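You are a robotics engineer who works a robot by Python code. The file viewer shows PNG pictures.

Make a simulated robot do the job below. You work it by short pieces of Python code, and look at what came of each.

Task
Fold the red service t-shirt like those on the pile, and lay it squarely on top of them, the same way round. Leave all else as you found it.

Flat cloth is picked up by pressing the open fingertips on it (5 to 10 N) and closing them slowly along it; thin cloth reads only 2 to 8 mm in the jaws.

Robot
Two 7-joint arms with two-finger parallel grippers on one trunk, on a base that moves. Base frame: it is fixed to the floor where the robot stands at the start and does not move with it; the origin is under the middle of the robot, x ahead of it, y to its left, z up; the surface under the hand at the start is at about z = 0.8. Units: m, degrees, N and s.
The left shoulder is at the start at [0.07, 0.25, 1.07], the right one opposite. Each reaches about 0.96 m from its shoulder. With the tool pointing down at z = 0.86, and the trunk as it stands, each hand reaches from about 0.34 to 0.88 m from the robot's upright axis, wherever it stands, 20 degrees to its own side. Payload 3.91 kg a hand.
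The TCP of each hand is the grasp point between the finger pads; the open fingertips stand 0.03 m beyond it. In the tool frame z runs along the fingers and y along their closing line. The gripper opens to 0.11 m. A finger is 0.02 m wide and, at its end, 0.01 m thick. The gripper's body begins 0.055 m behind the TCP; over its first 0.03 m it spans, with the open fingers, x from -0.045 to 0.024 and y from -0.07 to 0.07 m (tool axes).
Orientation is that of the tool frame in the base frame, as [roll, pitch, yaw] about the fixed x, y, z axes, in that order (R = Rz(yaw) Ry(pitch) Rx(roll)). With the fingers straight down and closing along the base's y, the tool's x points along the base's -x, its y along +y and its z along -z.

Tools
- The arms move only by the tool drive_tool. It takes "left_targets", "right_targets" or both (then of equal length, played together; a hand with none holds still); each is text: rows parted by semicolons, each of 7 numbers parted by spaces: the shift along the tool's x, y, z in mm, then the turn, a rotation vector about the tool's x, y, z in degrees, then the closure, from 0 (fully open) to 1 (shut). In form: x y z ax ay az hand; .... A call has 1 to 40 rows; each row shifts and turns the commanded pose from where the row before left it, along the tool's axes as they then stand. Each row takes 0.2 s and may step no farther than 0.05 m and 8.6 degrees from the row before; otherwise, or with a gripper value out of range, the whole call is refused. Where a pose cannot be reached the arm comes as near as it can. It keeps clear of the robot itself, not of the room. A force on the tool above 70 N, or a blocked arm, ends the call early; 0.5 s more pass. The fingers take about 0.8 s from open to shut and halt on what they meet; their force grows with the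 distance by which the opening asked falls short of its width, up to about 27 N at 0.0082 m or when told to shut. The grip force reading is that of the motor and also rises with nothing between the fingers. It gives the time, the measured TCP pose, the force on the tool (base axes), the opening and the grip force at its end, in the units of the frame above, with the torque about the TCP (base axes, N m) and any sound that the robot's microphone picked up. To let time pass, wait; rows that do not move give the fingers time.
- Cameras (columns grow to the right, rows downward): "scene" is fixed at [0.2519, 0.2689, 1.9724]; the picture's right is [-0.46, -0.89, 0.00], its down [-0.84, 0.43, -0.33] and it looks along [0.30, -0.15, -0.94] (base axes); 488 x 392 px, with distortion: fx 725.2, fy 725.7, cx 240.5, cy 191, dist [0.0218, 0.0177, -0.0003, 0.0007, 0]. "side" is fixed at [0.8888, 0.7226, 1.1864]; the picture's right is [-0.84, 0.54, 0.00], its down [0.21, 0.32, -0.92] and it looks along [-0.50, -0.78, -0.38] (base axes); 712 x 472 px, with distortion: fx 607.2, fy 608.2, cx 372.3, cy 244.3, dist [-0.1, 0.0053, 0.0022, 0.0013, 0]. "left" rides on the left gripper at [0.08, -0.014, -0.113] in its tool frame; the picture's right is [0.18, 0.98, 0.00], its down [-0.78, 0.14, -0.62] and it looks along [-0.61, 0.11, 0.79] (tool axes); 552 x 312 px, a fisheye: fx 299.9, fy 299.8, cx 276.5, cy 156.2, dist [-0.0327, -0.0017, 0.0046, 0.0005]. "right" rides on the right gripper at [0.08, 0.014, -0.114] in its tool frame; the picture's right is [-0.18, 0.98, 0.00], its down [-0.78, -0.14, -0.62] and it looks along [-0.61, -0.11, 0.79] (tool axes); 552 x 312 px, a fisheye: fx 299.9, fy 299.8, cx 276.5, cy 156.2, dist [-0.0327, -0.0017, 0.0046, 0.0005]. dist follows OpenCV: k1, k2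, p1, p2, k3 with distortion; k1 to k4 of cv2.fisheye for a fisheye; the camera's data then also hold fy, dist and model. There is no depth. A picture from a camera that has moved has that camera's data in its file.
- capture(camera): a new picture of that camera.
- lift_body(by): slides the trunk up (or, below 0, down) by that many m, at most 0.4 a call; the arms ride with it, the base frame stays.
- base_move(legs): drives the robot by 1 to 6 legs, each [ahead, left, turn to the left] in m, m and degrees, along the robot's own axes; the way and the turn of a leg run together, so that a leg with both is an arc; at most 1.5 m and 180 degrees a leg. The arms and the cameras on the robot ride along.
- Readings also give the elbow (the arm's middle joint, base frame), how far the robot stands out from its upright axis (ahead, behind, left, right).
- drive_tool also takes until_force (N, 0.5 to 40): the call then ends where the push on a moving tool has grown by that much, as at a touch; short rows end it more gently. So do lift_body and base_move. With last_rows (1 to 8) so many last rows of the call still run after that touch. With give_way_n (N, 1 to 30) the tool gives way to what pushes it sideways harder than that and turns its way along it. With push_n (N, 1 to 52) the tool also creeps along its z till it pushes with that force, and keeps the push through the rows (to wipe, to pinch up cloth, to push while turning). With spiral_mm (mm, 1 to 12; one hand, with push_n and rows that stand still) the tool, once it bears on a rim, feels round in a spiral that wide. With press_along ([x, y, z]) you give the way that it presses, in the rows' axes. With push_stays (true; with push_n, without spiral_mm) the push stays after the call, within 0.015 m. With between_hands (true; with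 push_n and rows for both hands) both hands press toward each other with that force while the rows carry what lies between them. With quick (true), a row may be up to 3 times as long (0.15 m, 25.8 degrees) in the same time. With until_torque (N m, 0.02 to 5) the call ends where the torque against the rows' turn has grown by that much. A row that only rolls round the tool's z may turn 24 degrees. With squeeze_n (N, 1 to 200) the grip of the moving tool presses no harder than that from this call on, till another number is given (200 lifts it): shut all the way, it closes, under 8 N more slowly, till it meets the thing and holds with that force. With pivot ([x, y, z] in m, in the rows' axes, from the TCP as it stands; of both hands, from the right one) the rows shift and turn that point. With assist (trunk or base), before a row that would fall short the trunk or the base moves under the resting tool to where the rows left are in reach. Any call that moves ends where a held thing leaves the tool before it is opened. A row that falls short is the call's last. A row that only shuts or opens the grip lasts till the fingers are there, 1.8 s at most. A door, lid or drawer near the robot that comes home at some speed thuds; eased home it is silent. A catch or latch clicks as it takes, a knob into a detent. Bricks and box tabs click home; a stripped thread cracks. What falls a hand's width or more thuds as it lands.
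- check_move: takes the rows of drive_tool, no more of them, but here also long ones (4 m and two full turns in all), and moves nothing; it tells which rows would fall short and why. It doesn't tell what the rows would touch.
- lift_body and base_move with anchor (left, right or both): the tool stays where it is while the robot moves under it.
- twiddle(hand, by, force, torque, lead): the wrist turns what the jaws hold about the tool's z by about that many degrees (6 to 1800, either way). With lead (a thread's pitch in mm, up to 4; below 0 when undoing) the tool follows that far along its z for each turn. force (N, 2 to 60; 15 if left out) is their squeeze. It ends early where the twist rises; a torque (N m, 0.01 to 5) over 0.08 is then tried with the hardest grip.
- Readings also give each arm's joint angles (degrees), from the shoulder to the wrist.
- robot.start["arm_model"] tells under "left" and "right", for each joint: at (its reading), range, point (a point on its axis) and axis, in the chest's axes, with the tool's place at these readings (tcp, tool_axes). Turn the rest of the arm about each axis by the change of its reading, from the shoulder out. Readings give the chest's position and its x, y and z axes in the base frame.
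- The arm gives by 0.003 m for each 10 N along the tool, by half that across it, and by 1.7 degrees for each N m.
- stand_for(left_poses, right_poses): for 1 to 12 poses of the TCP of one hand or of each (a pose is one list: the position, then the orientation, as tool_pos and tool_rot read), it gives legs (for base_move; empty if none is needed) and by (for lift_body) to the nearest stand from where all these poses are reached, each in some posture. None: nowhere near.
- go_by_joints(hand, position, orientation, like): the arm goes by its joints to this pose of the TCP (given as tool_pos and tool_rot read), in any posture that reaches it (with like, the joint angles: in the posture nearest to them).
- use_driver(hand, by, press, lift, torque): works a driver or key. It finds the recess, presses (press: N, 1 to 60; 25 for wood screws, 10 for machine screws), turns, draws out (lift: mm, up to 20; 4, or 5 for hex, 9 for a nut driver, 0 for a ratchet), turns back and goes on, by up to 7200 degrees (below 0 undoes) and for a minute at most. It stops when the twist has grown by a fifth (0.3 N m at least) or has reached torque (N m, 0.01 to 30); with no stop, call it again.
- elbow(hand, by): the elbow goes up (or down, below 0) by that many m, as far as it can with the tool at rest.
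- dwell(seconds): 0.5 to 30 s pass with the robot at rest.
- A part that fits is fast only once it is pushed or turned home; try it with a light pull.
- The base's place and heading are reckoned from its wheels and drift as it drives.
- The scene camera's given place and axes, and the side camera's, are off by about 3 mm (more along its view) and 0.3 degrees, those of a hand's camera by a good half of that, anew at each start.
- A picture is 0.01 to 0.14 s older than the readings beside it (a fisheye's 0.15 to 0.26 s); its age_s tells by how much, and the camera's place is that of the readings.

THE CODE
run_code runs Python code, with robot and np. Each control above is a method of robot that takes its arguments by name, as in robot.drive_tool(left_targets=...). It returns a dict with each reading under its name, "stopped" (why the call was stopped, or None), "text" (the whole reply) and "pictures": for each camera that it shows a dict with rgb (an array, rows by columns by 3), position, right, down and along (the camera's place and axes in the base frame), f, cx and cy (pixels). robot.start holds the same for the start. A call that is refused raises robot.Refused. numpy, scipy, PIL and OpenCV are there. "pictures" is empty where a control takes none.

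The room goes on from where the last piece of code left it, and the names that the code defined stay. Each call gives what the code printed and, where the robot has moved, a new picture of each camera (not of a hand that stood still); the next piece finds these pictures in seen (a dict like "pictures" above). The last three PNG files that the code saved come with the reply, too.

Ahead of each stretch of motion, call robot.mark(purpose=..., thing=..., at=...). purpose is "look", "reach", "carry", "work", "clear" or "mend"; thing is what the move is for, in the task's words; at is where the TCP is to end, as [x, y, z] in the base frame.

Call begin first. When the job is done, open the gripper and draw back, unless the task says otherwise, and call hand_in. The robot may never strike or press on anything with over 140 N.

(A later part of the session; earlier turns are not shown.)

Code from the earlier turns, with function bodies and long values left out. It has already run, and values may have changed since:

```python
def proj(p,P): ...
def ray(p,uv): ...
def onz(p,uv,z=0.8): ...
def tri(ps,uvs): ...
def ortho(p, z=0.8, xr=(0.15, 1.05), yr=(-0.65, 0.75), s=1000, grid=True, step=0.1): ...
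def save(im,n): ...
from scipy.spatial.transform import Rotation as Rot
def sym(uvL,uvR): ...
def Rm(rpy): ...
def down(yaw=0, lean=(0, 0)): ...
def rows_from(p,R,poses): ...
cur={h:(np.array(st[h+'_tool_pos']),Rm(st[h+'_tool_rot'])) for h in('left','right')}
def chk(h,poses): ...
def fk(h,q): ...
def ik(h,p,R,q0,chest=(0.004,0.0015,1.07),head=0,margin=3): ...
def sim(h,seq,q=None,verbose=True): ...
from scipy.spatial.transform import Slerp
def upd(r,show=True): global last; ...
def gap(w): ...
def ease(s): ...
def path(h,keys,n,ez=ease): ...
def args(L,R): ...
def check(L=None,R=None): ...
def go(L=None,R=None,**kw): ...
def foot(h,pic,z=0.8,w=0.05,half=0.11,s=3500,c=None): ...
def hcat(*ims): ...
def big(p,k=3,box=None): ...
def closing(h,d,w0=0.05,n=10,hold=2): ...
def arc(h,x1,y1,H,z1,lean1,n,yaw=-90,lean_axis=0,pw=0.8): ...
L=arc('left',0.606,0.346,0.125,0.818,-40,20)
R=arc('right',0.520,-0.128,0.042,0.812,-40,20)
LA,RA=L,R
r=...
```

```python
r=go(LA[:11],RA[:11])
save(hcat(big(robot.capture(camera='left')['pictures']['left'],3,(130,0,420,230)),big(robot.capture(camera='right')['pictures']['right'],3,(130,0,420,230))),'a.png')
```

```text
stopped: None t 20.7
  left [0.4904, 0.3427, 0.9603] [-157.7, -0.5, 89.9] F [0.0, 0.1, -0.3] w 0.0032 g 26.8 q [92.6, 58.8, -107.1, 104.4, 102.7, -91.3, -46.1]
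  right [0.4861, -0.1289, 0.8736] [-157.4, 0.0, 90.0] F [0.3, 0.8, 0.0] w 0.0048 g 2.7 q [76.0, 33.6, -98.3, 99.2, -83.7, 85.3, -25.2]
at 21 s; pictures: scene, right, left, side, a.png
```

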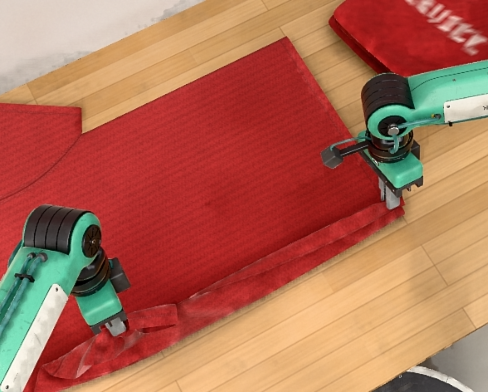

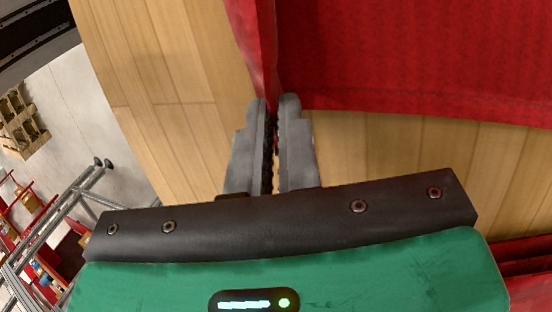

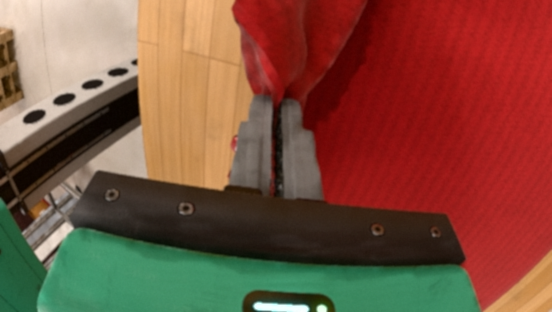

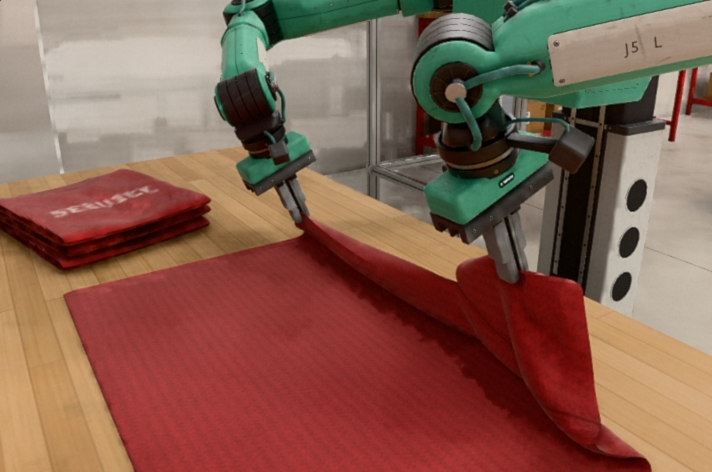

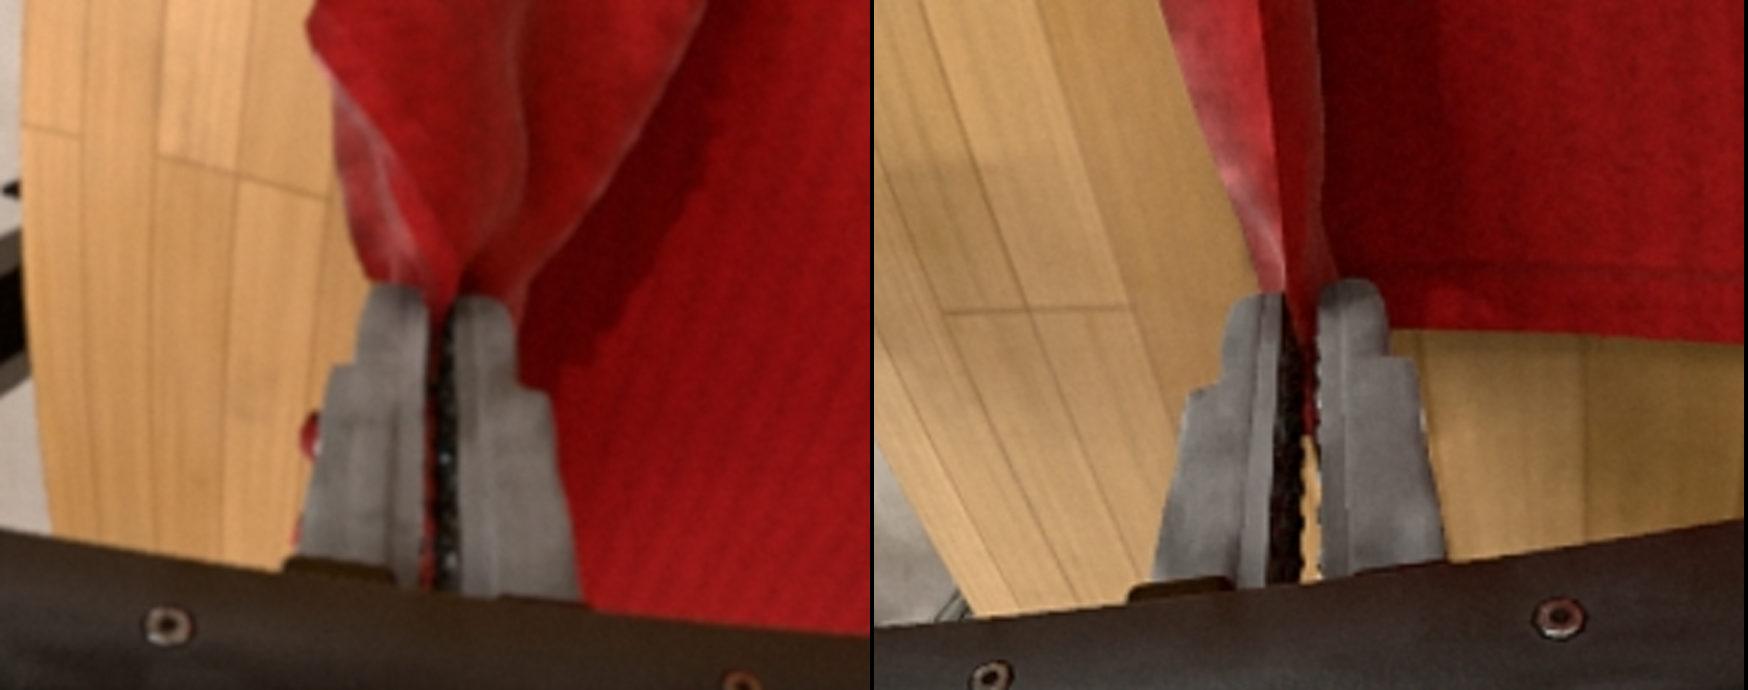

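```python
save(ortho(seen['scene'],0.815,(0.3,0.75),(-0.25,0.6),1800,step=0.05),'a.png')
save(big(seen['side'],3,(260,170,712,472)),'b.png')
```

```text
at 21 s; pictures: a.png, b.png
```

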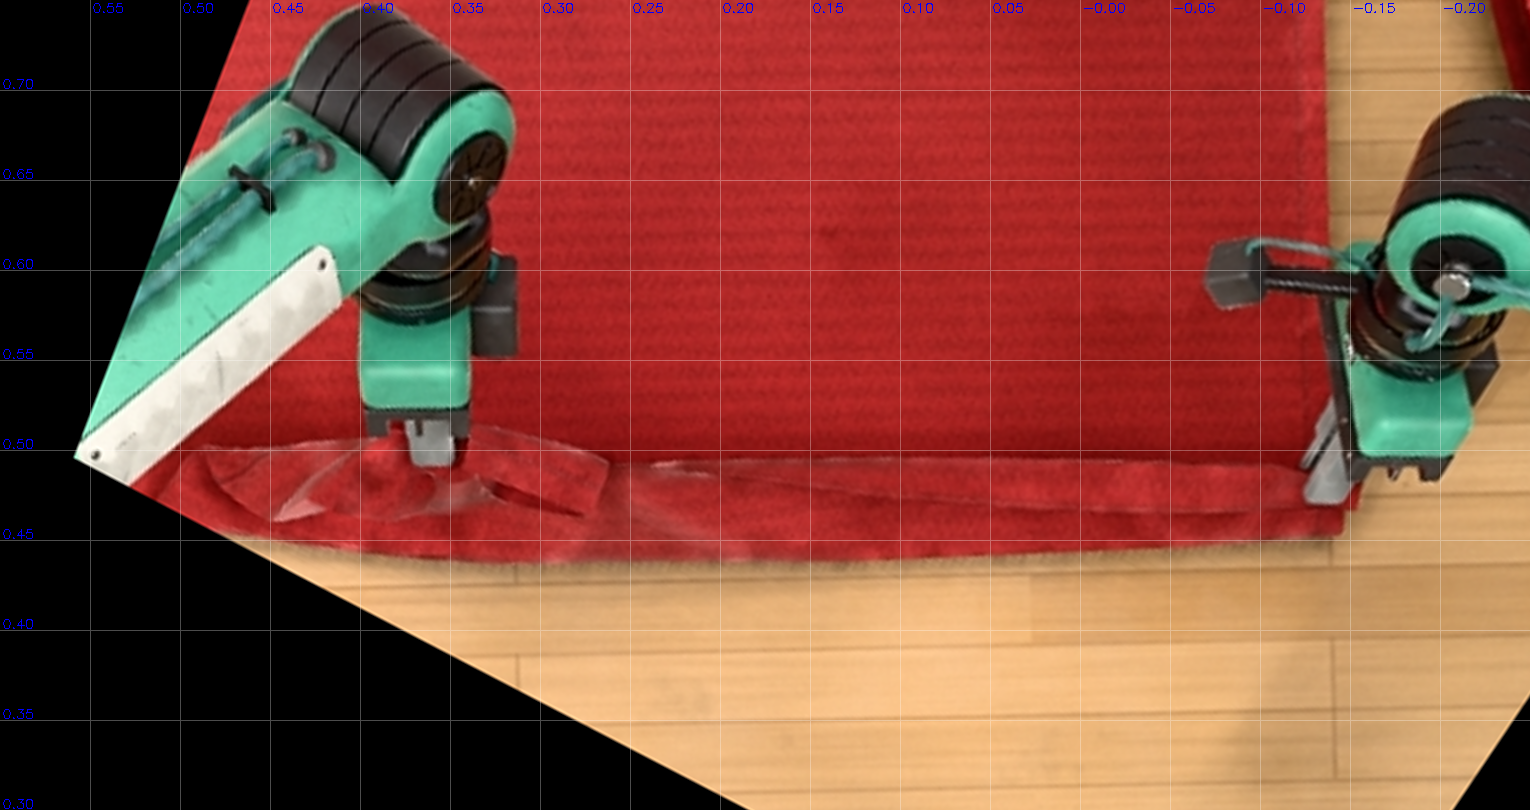

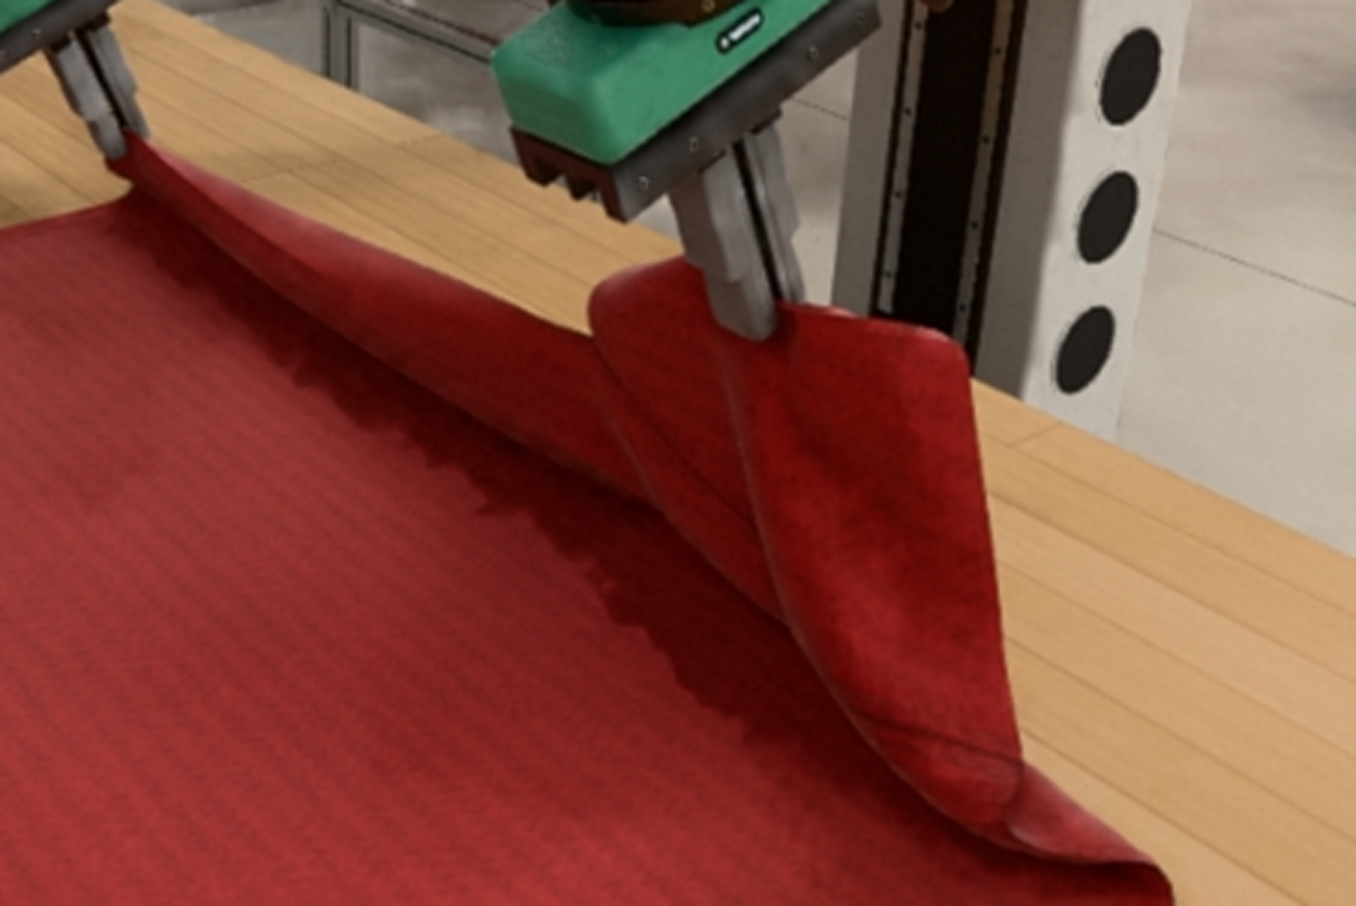

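```python
r=go(LA[11:],RA[11:])
def views(z=0.81,xr=(0.3,0.8),yr=(-0.25,0.6),box=(200,170,712,472),s=1700):
    a=robot.capture(camera='scene')['pictures']['scene']; b=robot.capture(camera='side')['pictures']['side']
    save(ortho(a,z,xr,yr,s,step=0.05),'a.png'); save(big(b,3,box),'b.png'); return a,b
_=views()
```

```text
stopped: None t 24.3
  left [0.6256, 0.3453, 0.8403] [-140.0, 0.4, 90.2] F [-0.2, -0.2, 0.1] w 0.0032 g 26.8 q [77.6, 29.4, -109.0, 47.5, 111.2, -102.3, -73.6]
  right [0.5391, -0.1287, 0.8344] [-140.0, 0.0, 89.8] F [0.2, 0.7, 0.4] w 0.0048 g 3.0 q [72.0, 23.2, -98.5, 71.7, -71.1, 96.4, -41.8]
at 25 s; pictures: scene, right, left, side, a.png, b.png
```

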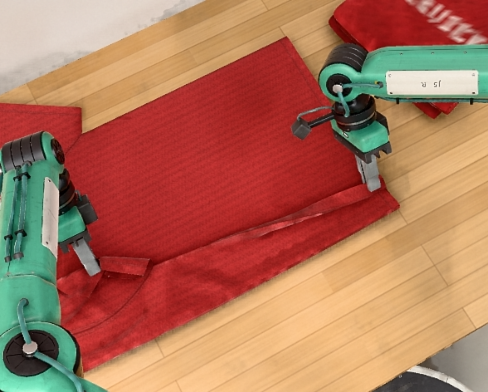

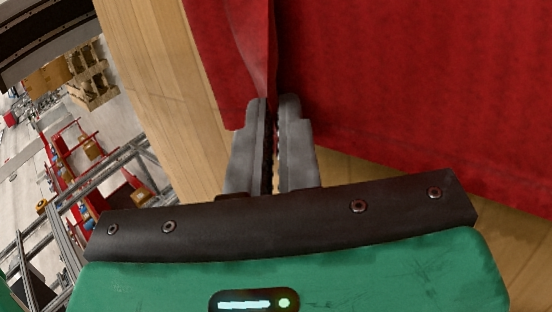

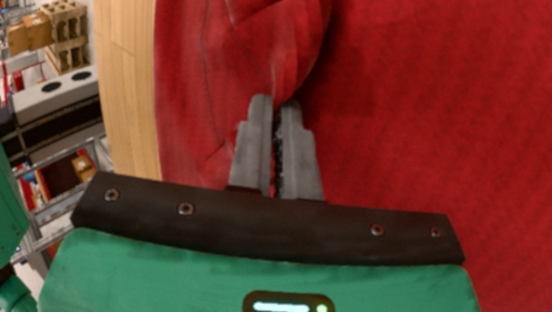

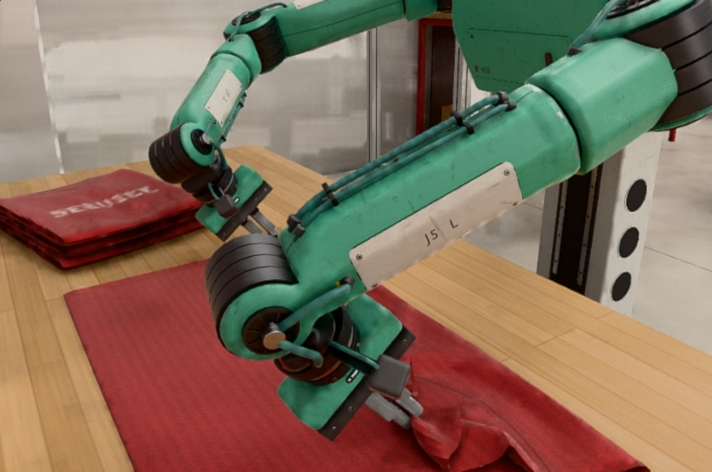

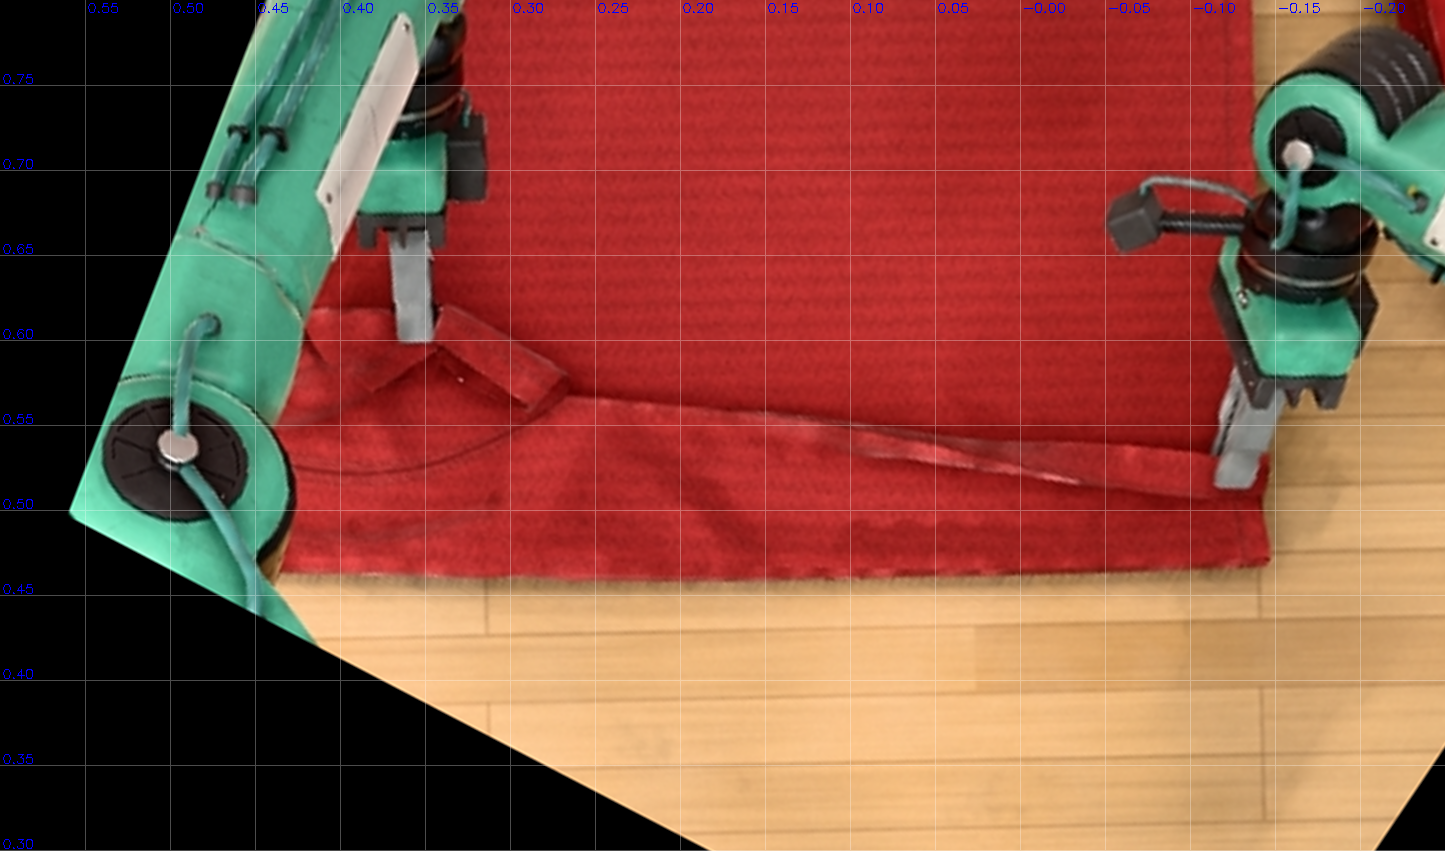

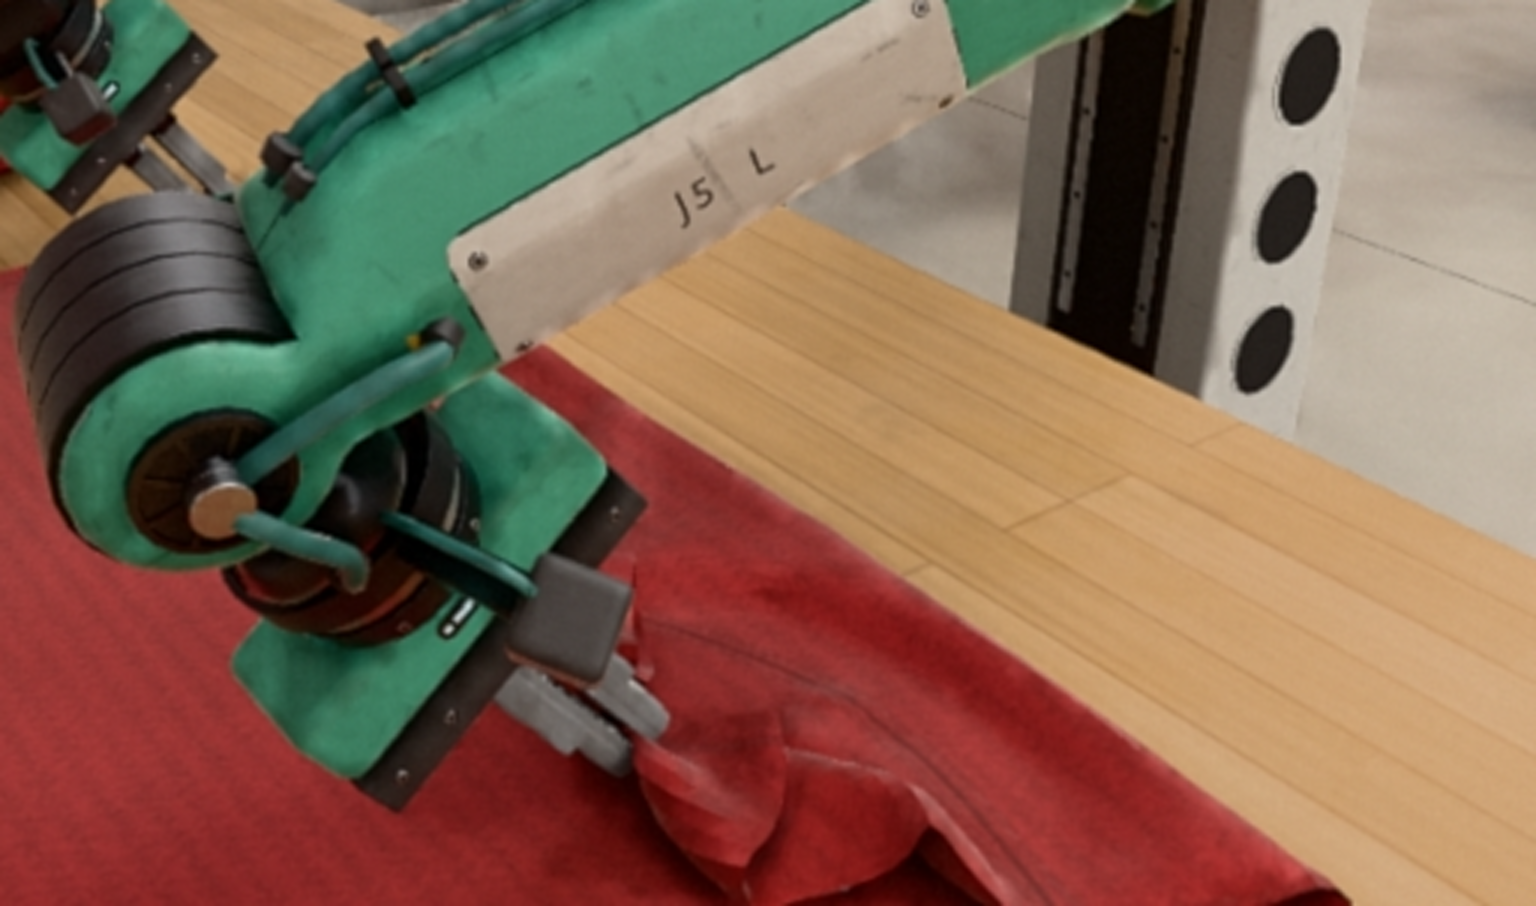

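```python
robot.mark(purpose='clear',thing='red t-shirt: near side',at=[0.66,0.345,0.92])
def release(h,sg,w=0.05,dx=0.045,dz=0.075,n=8):
    p,R=cur[h]
    return path(h,[(0.45,p+np.array([sg*0.008,0,0.02]),R,gap(w)),(1,p+np.array([sg*dx,0,dz]),down(-90,(-sg*15,0)),gap(w))],n,ez=lambda s:s)
L=release('left',1);R=release('right',1)
if check(L,R): r=go(L,R)
_=views()
```

```text
check: every row is in reach
stopped: None t 27.4
  left [0.6686, 0.3454, 0.9158] [-164.6, 0.0, 90.1] F [0.0, 0.2, 0.0] w 0.05 g 0.1 q [87.4, 39.4, -106.4, 67.2, 102.1, -86.2, -63.9]
  right [0.5835, -0.1279, 0.9096] [-165.0, -0.2, 89.9] F [0.2, 0.2, 0.1] w 0.05 g 0.0 q [81.1, 29.4, -96.9, 87.0, -84.5, 86.1, -32.8]
at 27 s; pictures: scene, right, left, side, a.png, b.png
```

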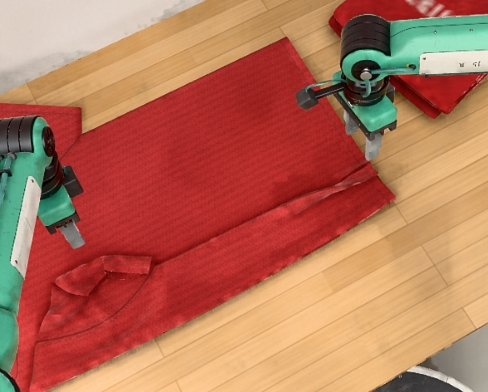

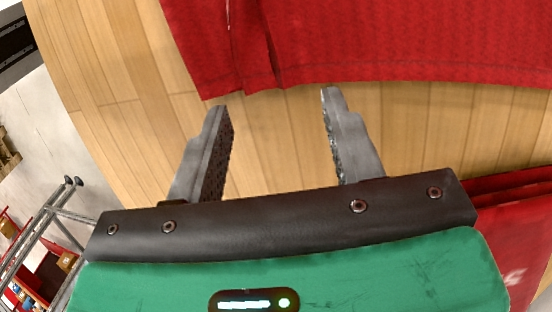

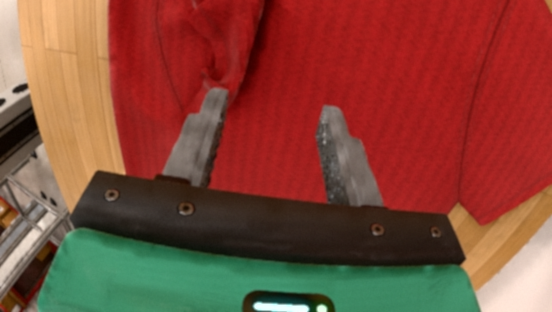

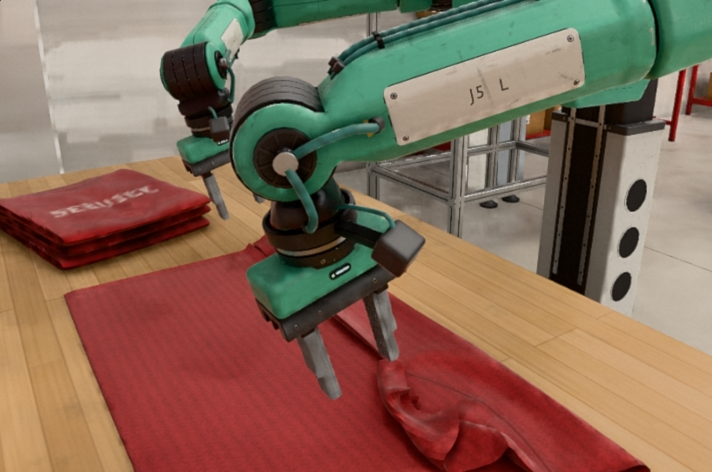

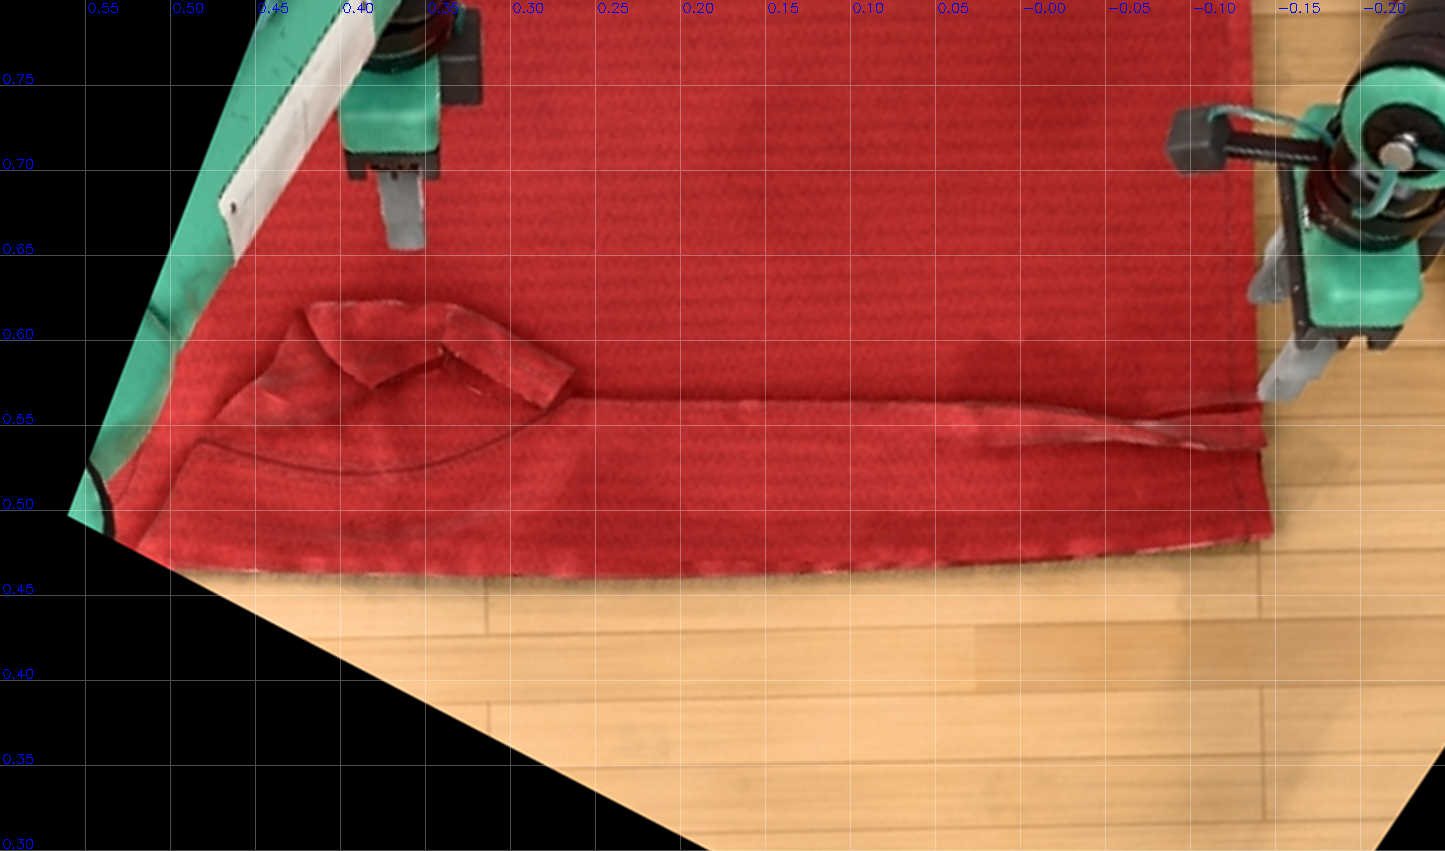

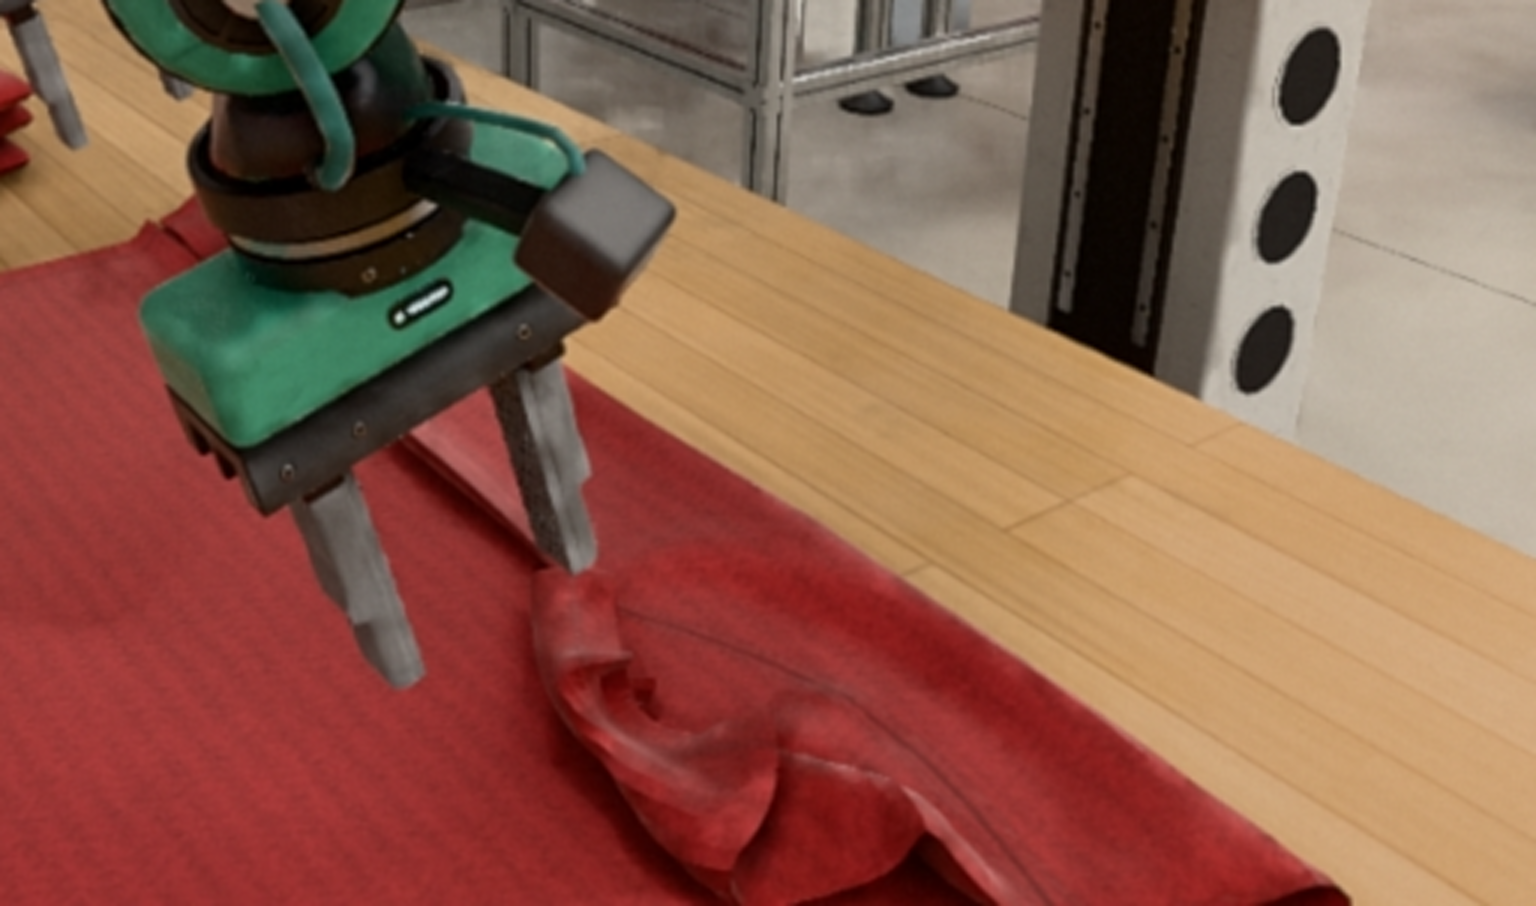

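```python
def avg(cam,n=4):
    ps=[robot.capture(camera=cam)['pictures'][cam] for _ in range(n)]
    p=dict(ps[-1]); p['rgb']=np.mean([q['rgb'] for q in ps],0).astype(np.uint8); return p
def enh(im,lo=None,hi=None):
    g=im[...,0].astype(float)*0.6+im[...,1].astype(float)*0.8
    m=(im[...,0].astype(int)>2*im[...,1].astype(int))&(im[...,0]>30)
    lo=np.percentile(g[m],0.5) if lo is None else lo; hi=np.percentile(g[m],99.7) if hi is None else hi
    return np.repeat((np.clip((g-lo)/(hi-lo),0,1)*255).astype(np.uint8)[...,None],3,2)
a=avg('scene');b=avg('side');l=avg('left');rr=avg('right')
save(hcat(enh(ortho(a,0.81,(0.44,0.68),(0.23,0.55),3000,grid=False)),enh(ortho(a,0.81,(0.44,0.68),(-0.17,0.05),3000,grid=False))),'a.png')
save(big(b,7,(350,320,570,472)),'b.png')
save(hcat(big(l,5,(100,0,290,180)),big(rr,5,(150,0,330,120))),'c.png')
```

```text
at 27 s; pictures: a.png, b.png, c.png
```

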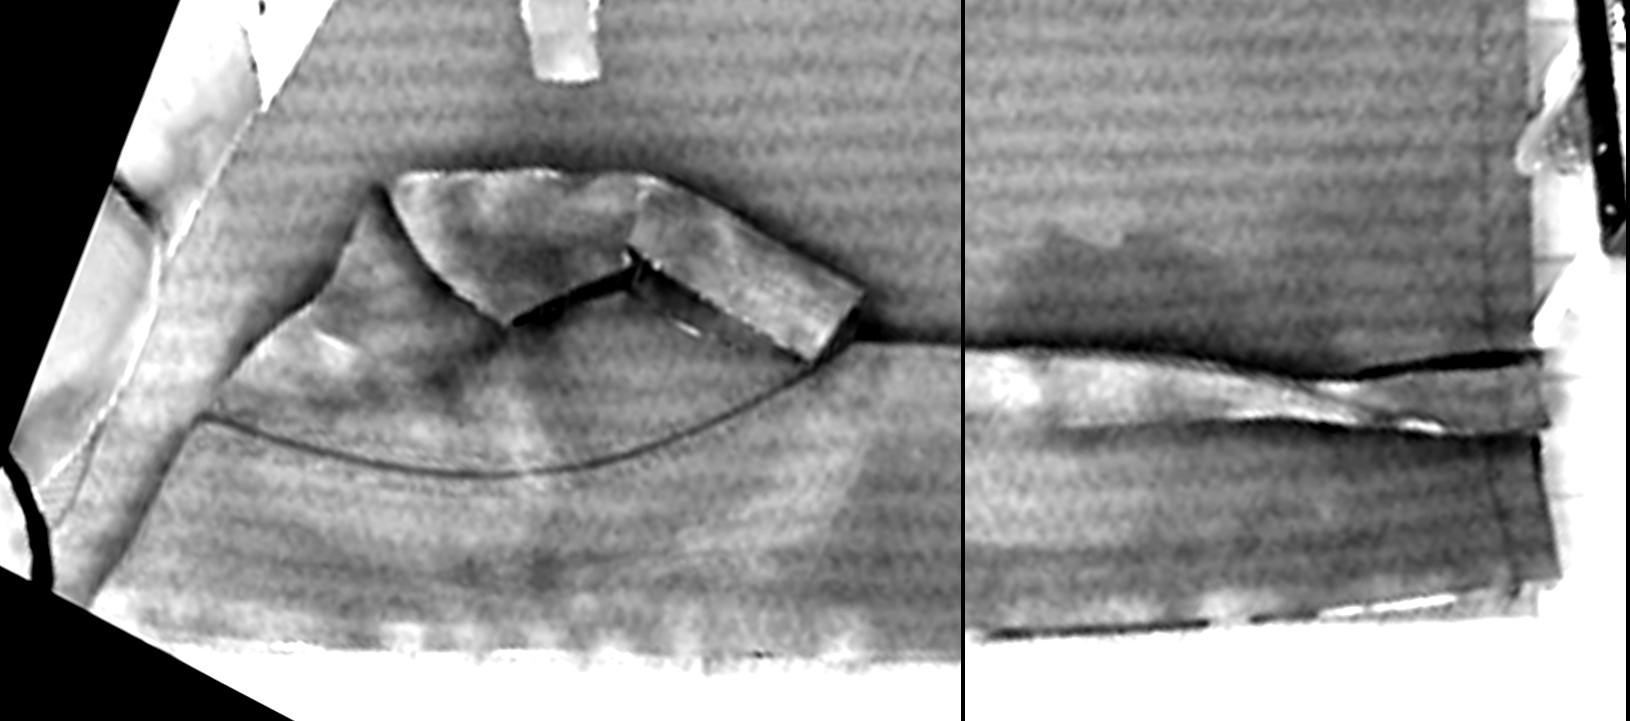

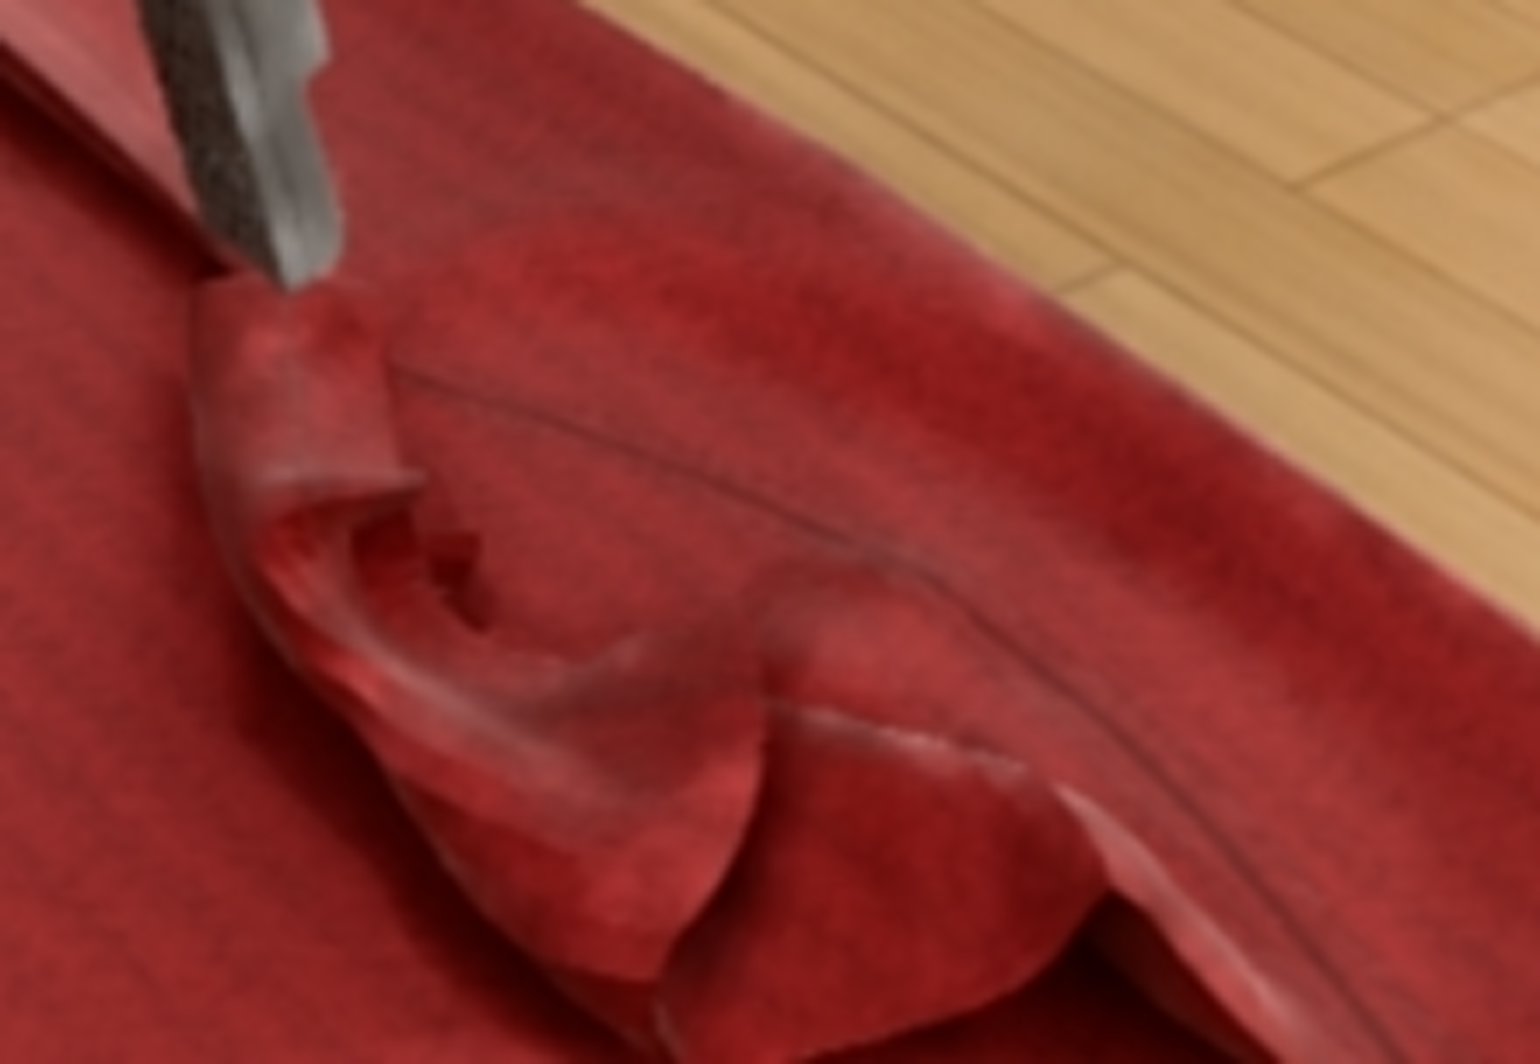

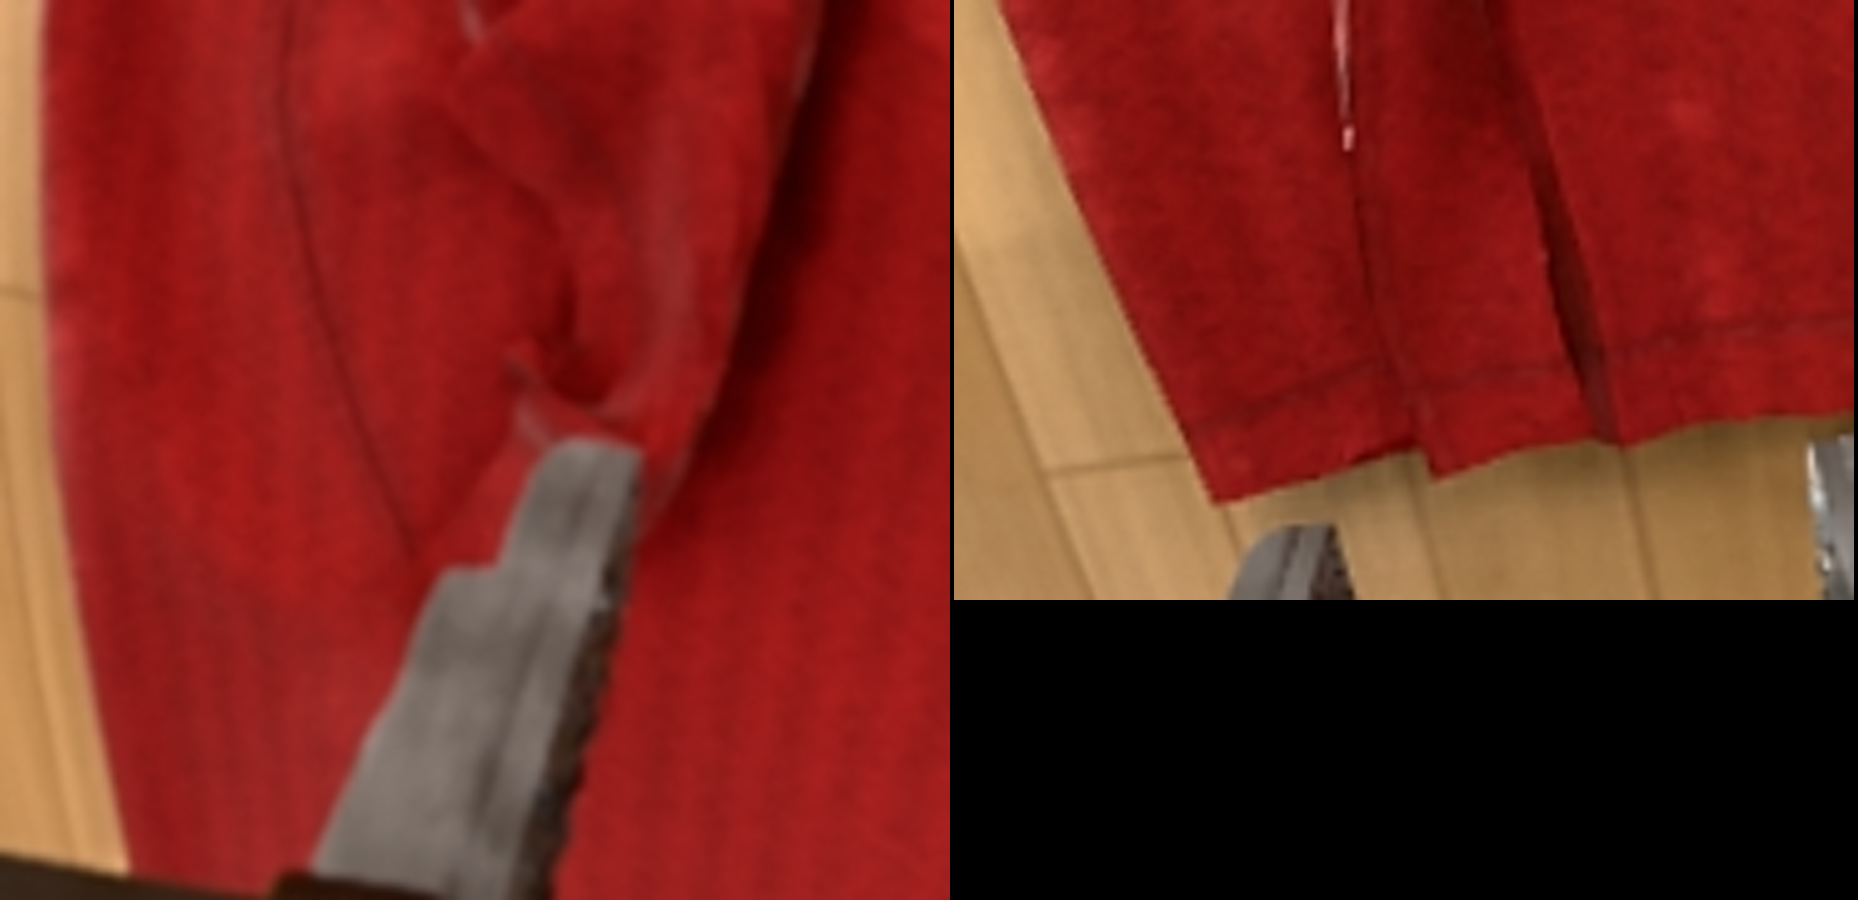

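```python
def o2s(px,py,xr1,yr1,s,z=0.81,p=a): return proj(p,[xr1-py/s,yr1-px/s,z])
pairs={'tip':((508,326),(768,690)),'kink':((630,255),(420,478)),'lowcorner':((812,362),(388,360)),'lowfold':((862,292),(200,290)),'topfold':((392,185),(655,975))}
for k,(u,v) in pairs.items():
    print(k,tri([a,b],[o2s(*u,0.68,0.55,3000),(350+v[0]/7-.43,320+v[1]/7-.43)]))
print('tip L',tri([a,l],[o2s(508,326,0.68,0.55,3000),(100+455/5-.4,95/5-.4)]))
print('kink L',tri([a,l],[o2s(630,255,0.68,0.55,3000),(100+508/5-.4,365/5-.4)]))
print('hem fold',tri([a,rr],[o2s(1560-965,578,0.68,0.05,3000),(150+(1215-954)/5-.4,503/5-.4)]))
print('hem Z',tri([a,rr],[o2s(1548-965,428,0.68,0.05,3000),(150+(1437-954)/5-.4,482/5-.4)]))
```

```text
tip (array([0.5696729 , 0.37990992, 0.81687496]), [0.00016737537420592502, 0.0001673753742058172])
kink (array([0.59153373, 0.33595059, 0.83237387]), [0.0039931800109268825, 0.003993180010926802])
lowcorner (array([0.56003322, 0.27916812, 0.80855564]), [0.00027685333394006617, 0.00027685333394015393])
lowfold (array([0.58160074, 0.26160485, 0.81889448]), [0.0017139095009920872, 0.0017139095009920601])
topfold (array([0.61707699, 0.41700265, 0.8183856 ]), [0.00178401405566499, 0.001784014055664954])
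tip L (array([0.56824327, 0.37519122, 0.82771171]), [0.004146609756064469, 0.004146609756064523])
kink L (array([0.58794759, 0.33604422, 0.83963782]), [0.0026599146643446277, 0.0026599146643447604])
hem fold (array([ 0.48608318, -0.14764095,  0.81944645]), [0.002515025892475562, 0.0025150258924755216])
hem Z (array([ 0.53346702, -0.14063563,  0.8296872 ]), [0.0031157431716449606, 0.0031157431716449437])
at 27 s; pictures: none, as the robot has not moved
```

```python
robot.mark(purpose='mend',thing='red t-shirt: smooth the turned-back near cuff and hem edge',at=[0.70,0.335,0.845])
L=path('left',[(0.25,[0.575,0.338,0.895],down(-35),gap(0.06)),(0.40,[0.543,0.335,0.862],down(-5),gap(0.06)),(0.5,[0.545,0.335,0.8405],down(0),gap(0.06)),(0.6,[0.575,0.335,0.840],down(0),gap(0.06)),(0.92,[0.675,0.333,0.840],down(0),gap(0.06)),(1,[0.70,0.333,0.865],down(0),gap(0.06))],30,ez=lambda s:s)
R=path('right',[(0.25,[0.555,-0.125,0.88],down(-90),gap(0.05)),(0.40,[0.547,-0.125,0.855],down(-90),gap(0.05)),(0.5,[0.548,-0.125,0.8395],down(-90),gap(0.05)),(0.6,[0.565,-0.125,0.839],down(-90),gap(0.05)),(0.92,[0.625,-0.125,0.839],down(-90),gap(0.05)),(1,[0.645,-0.125,0.865],down(-90),gap(0.05))],30,ez=lambda s:s)
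print(max(np.degrees((L[i][1].inv()*L[i+1][1]).magnitude()) for i in range(len(L)-1)))
if check(L,R): r=go(L,R)
_=views()
```

```text
7.580935335216409
check: every row is in reach
stopped: None t 34.4
  left [0.7001, 0.3331, 0.8651] [179.8, 0.0, 179.7] F [0.0, -0.1, -0.1] w 0.06 g 0.0 q [84.2, 39.6, -107.5, 70.2, 92.7, -68.5, 30.5]
  right [0.6452, -0.1257, 0.8652] [179.8, 0.2, 90.2] F [0.2, 0.2, 0.1] w 0.05 g 0.1 q [79.1, 26.9, -99.3, 81.9, -98.4, 74.6, -33.1]
at 34 s; pictures: scene, right, left, side, a.png, b.png
```

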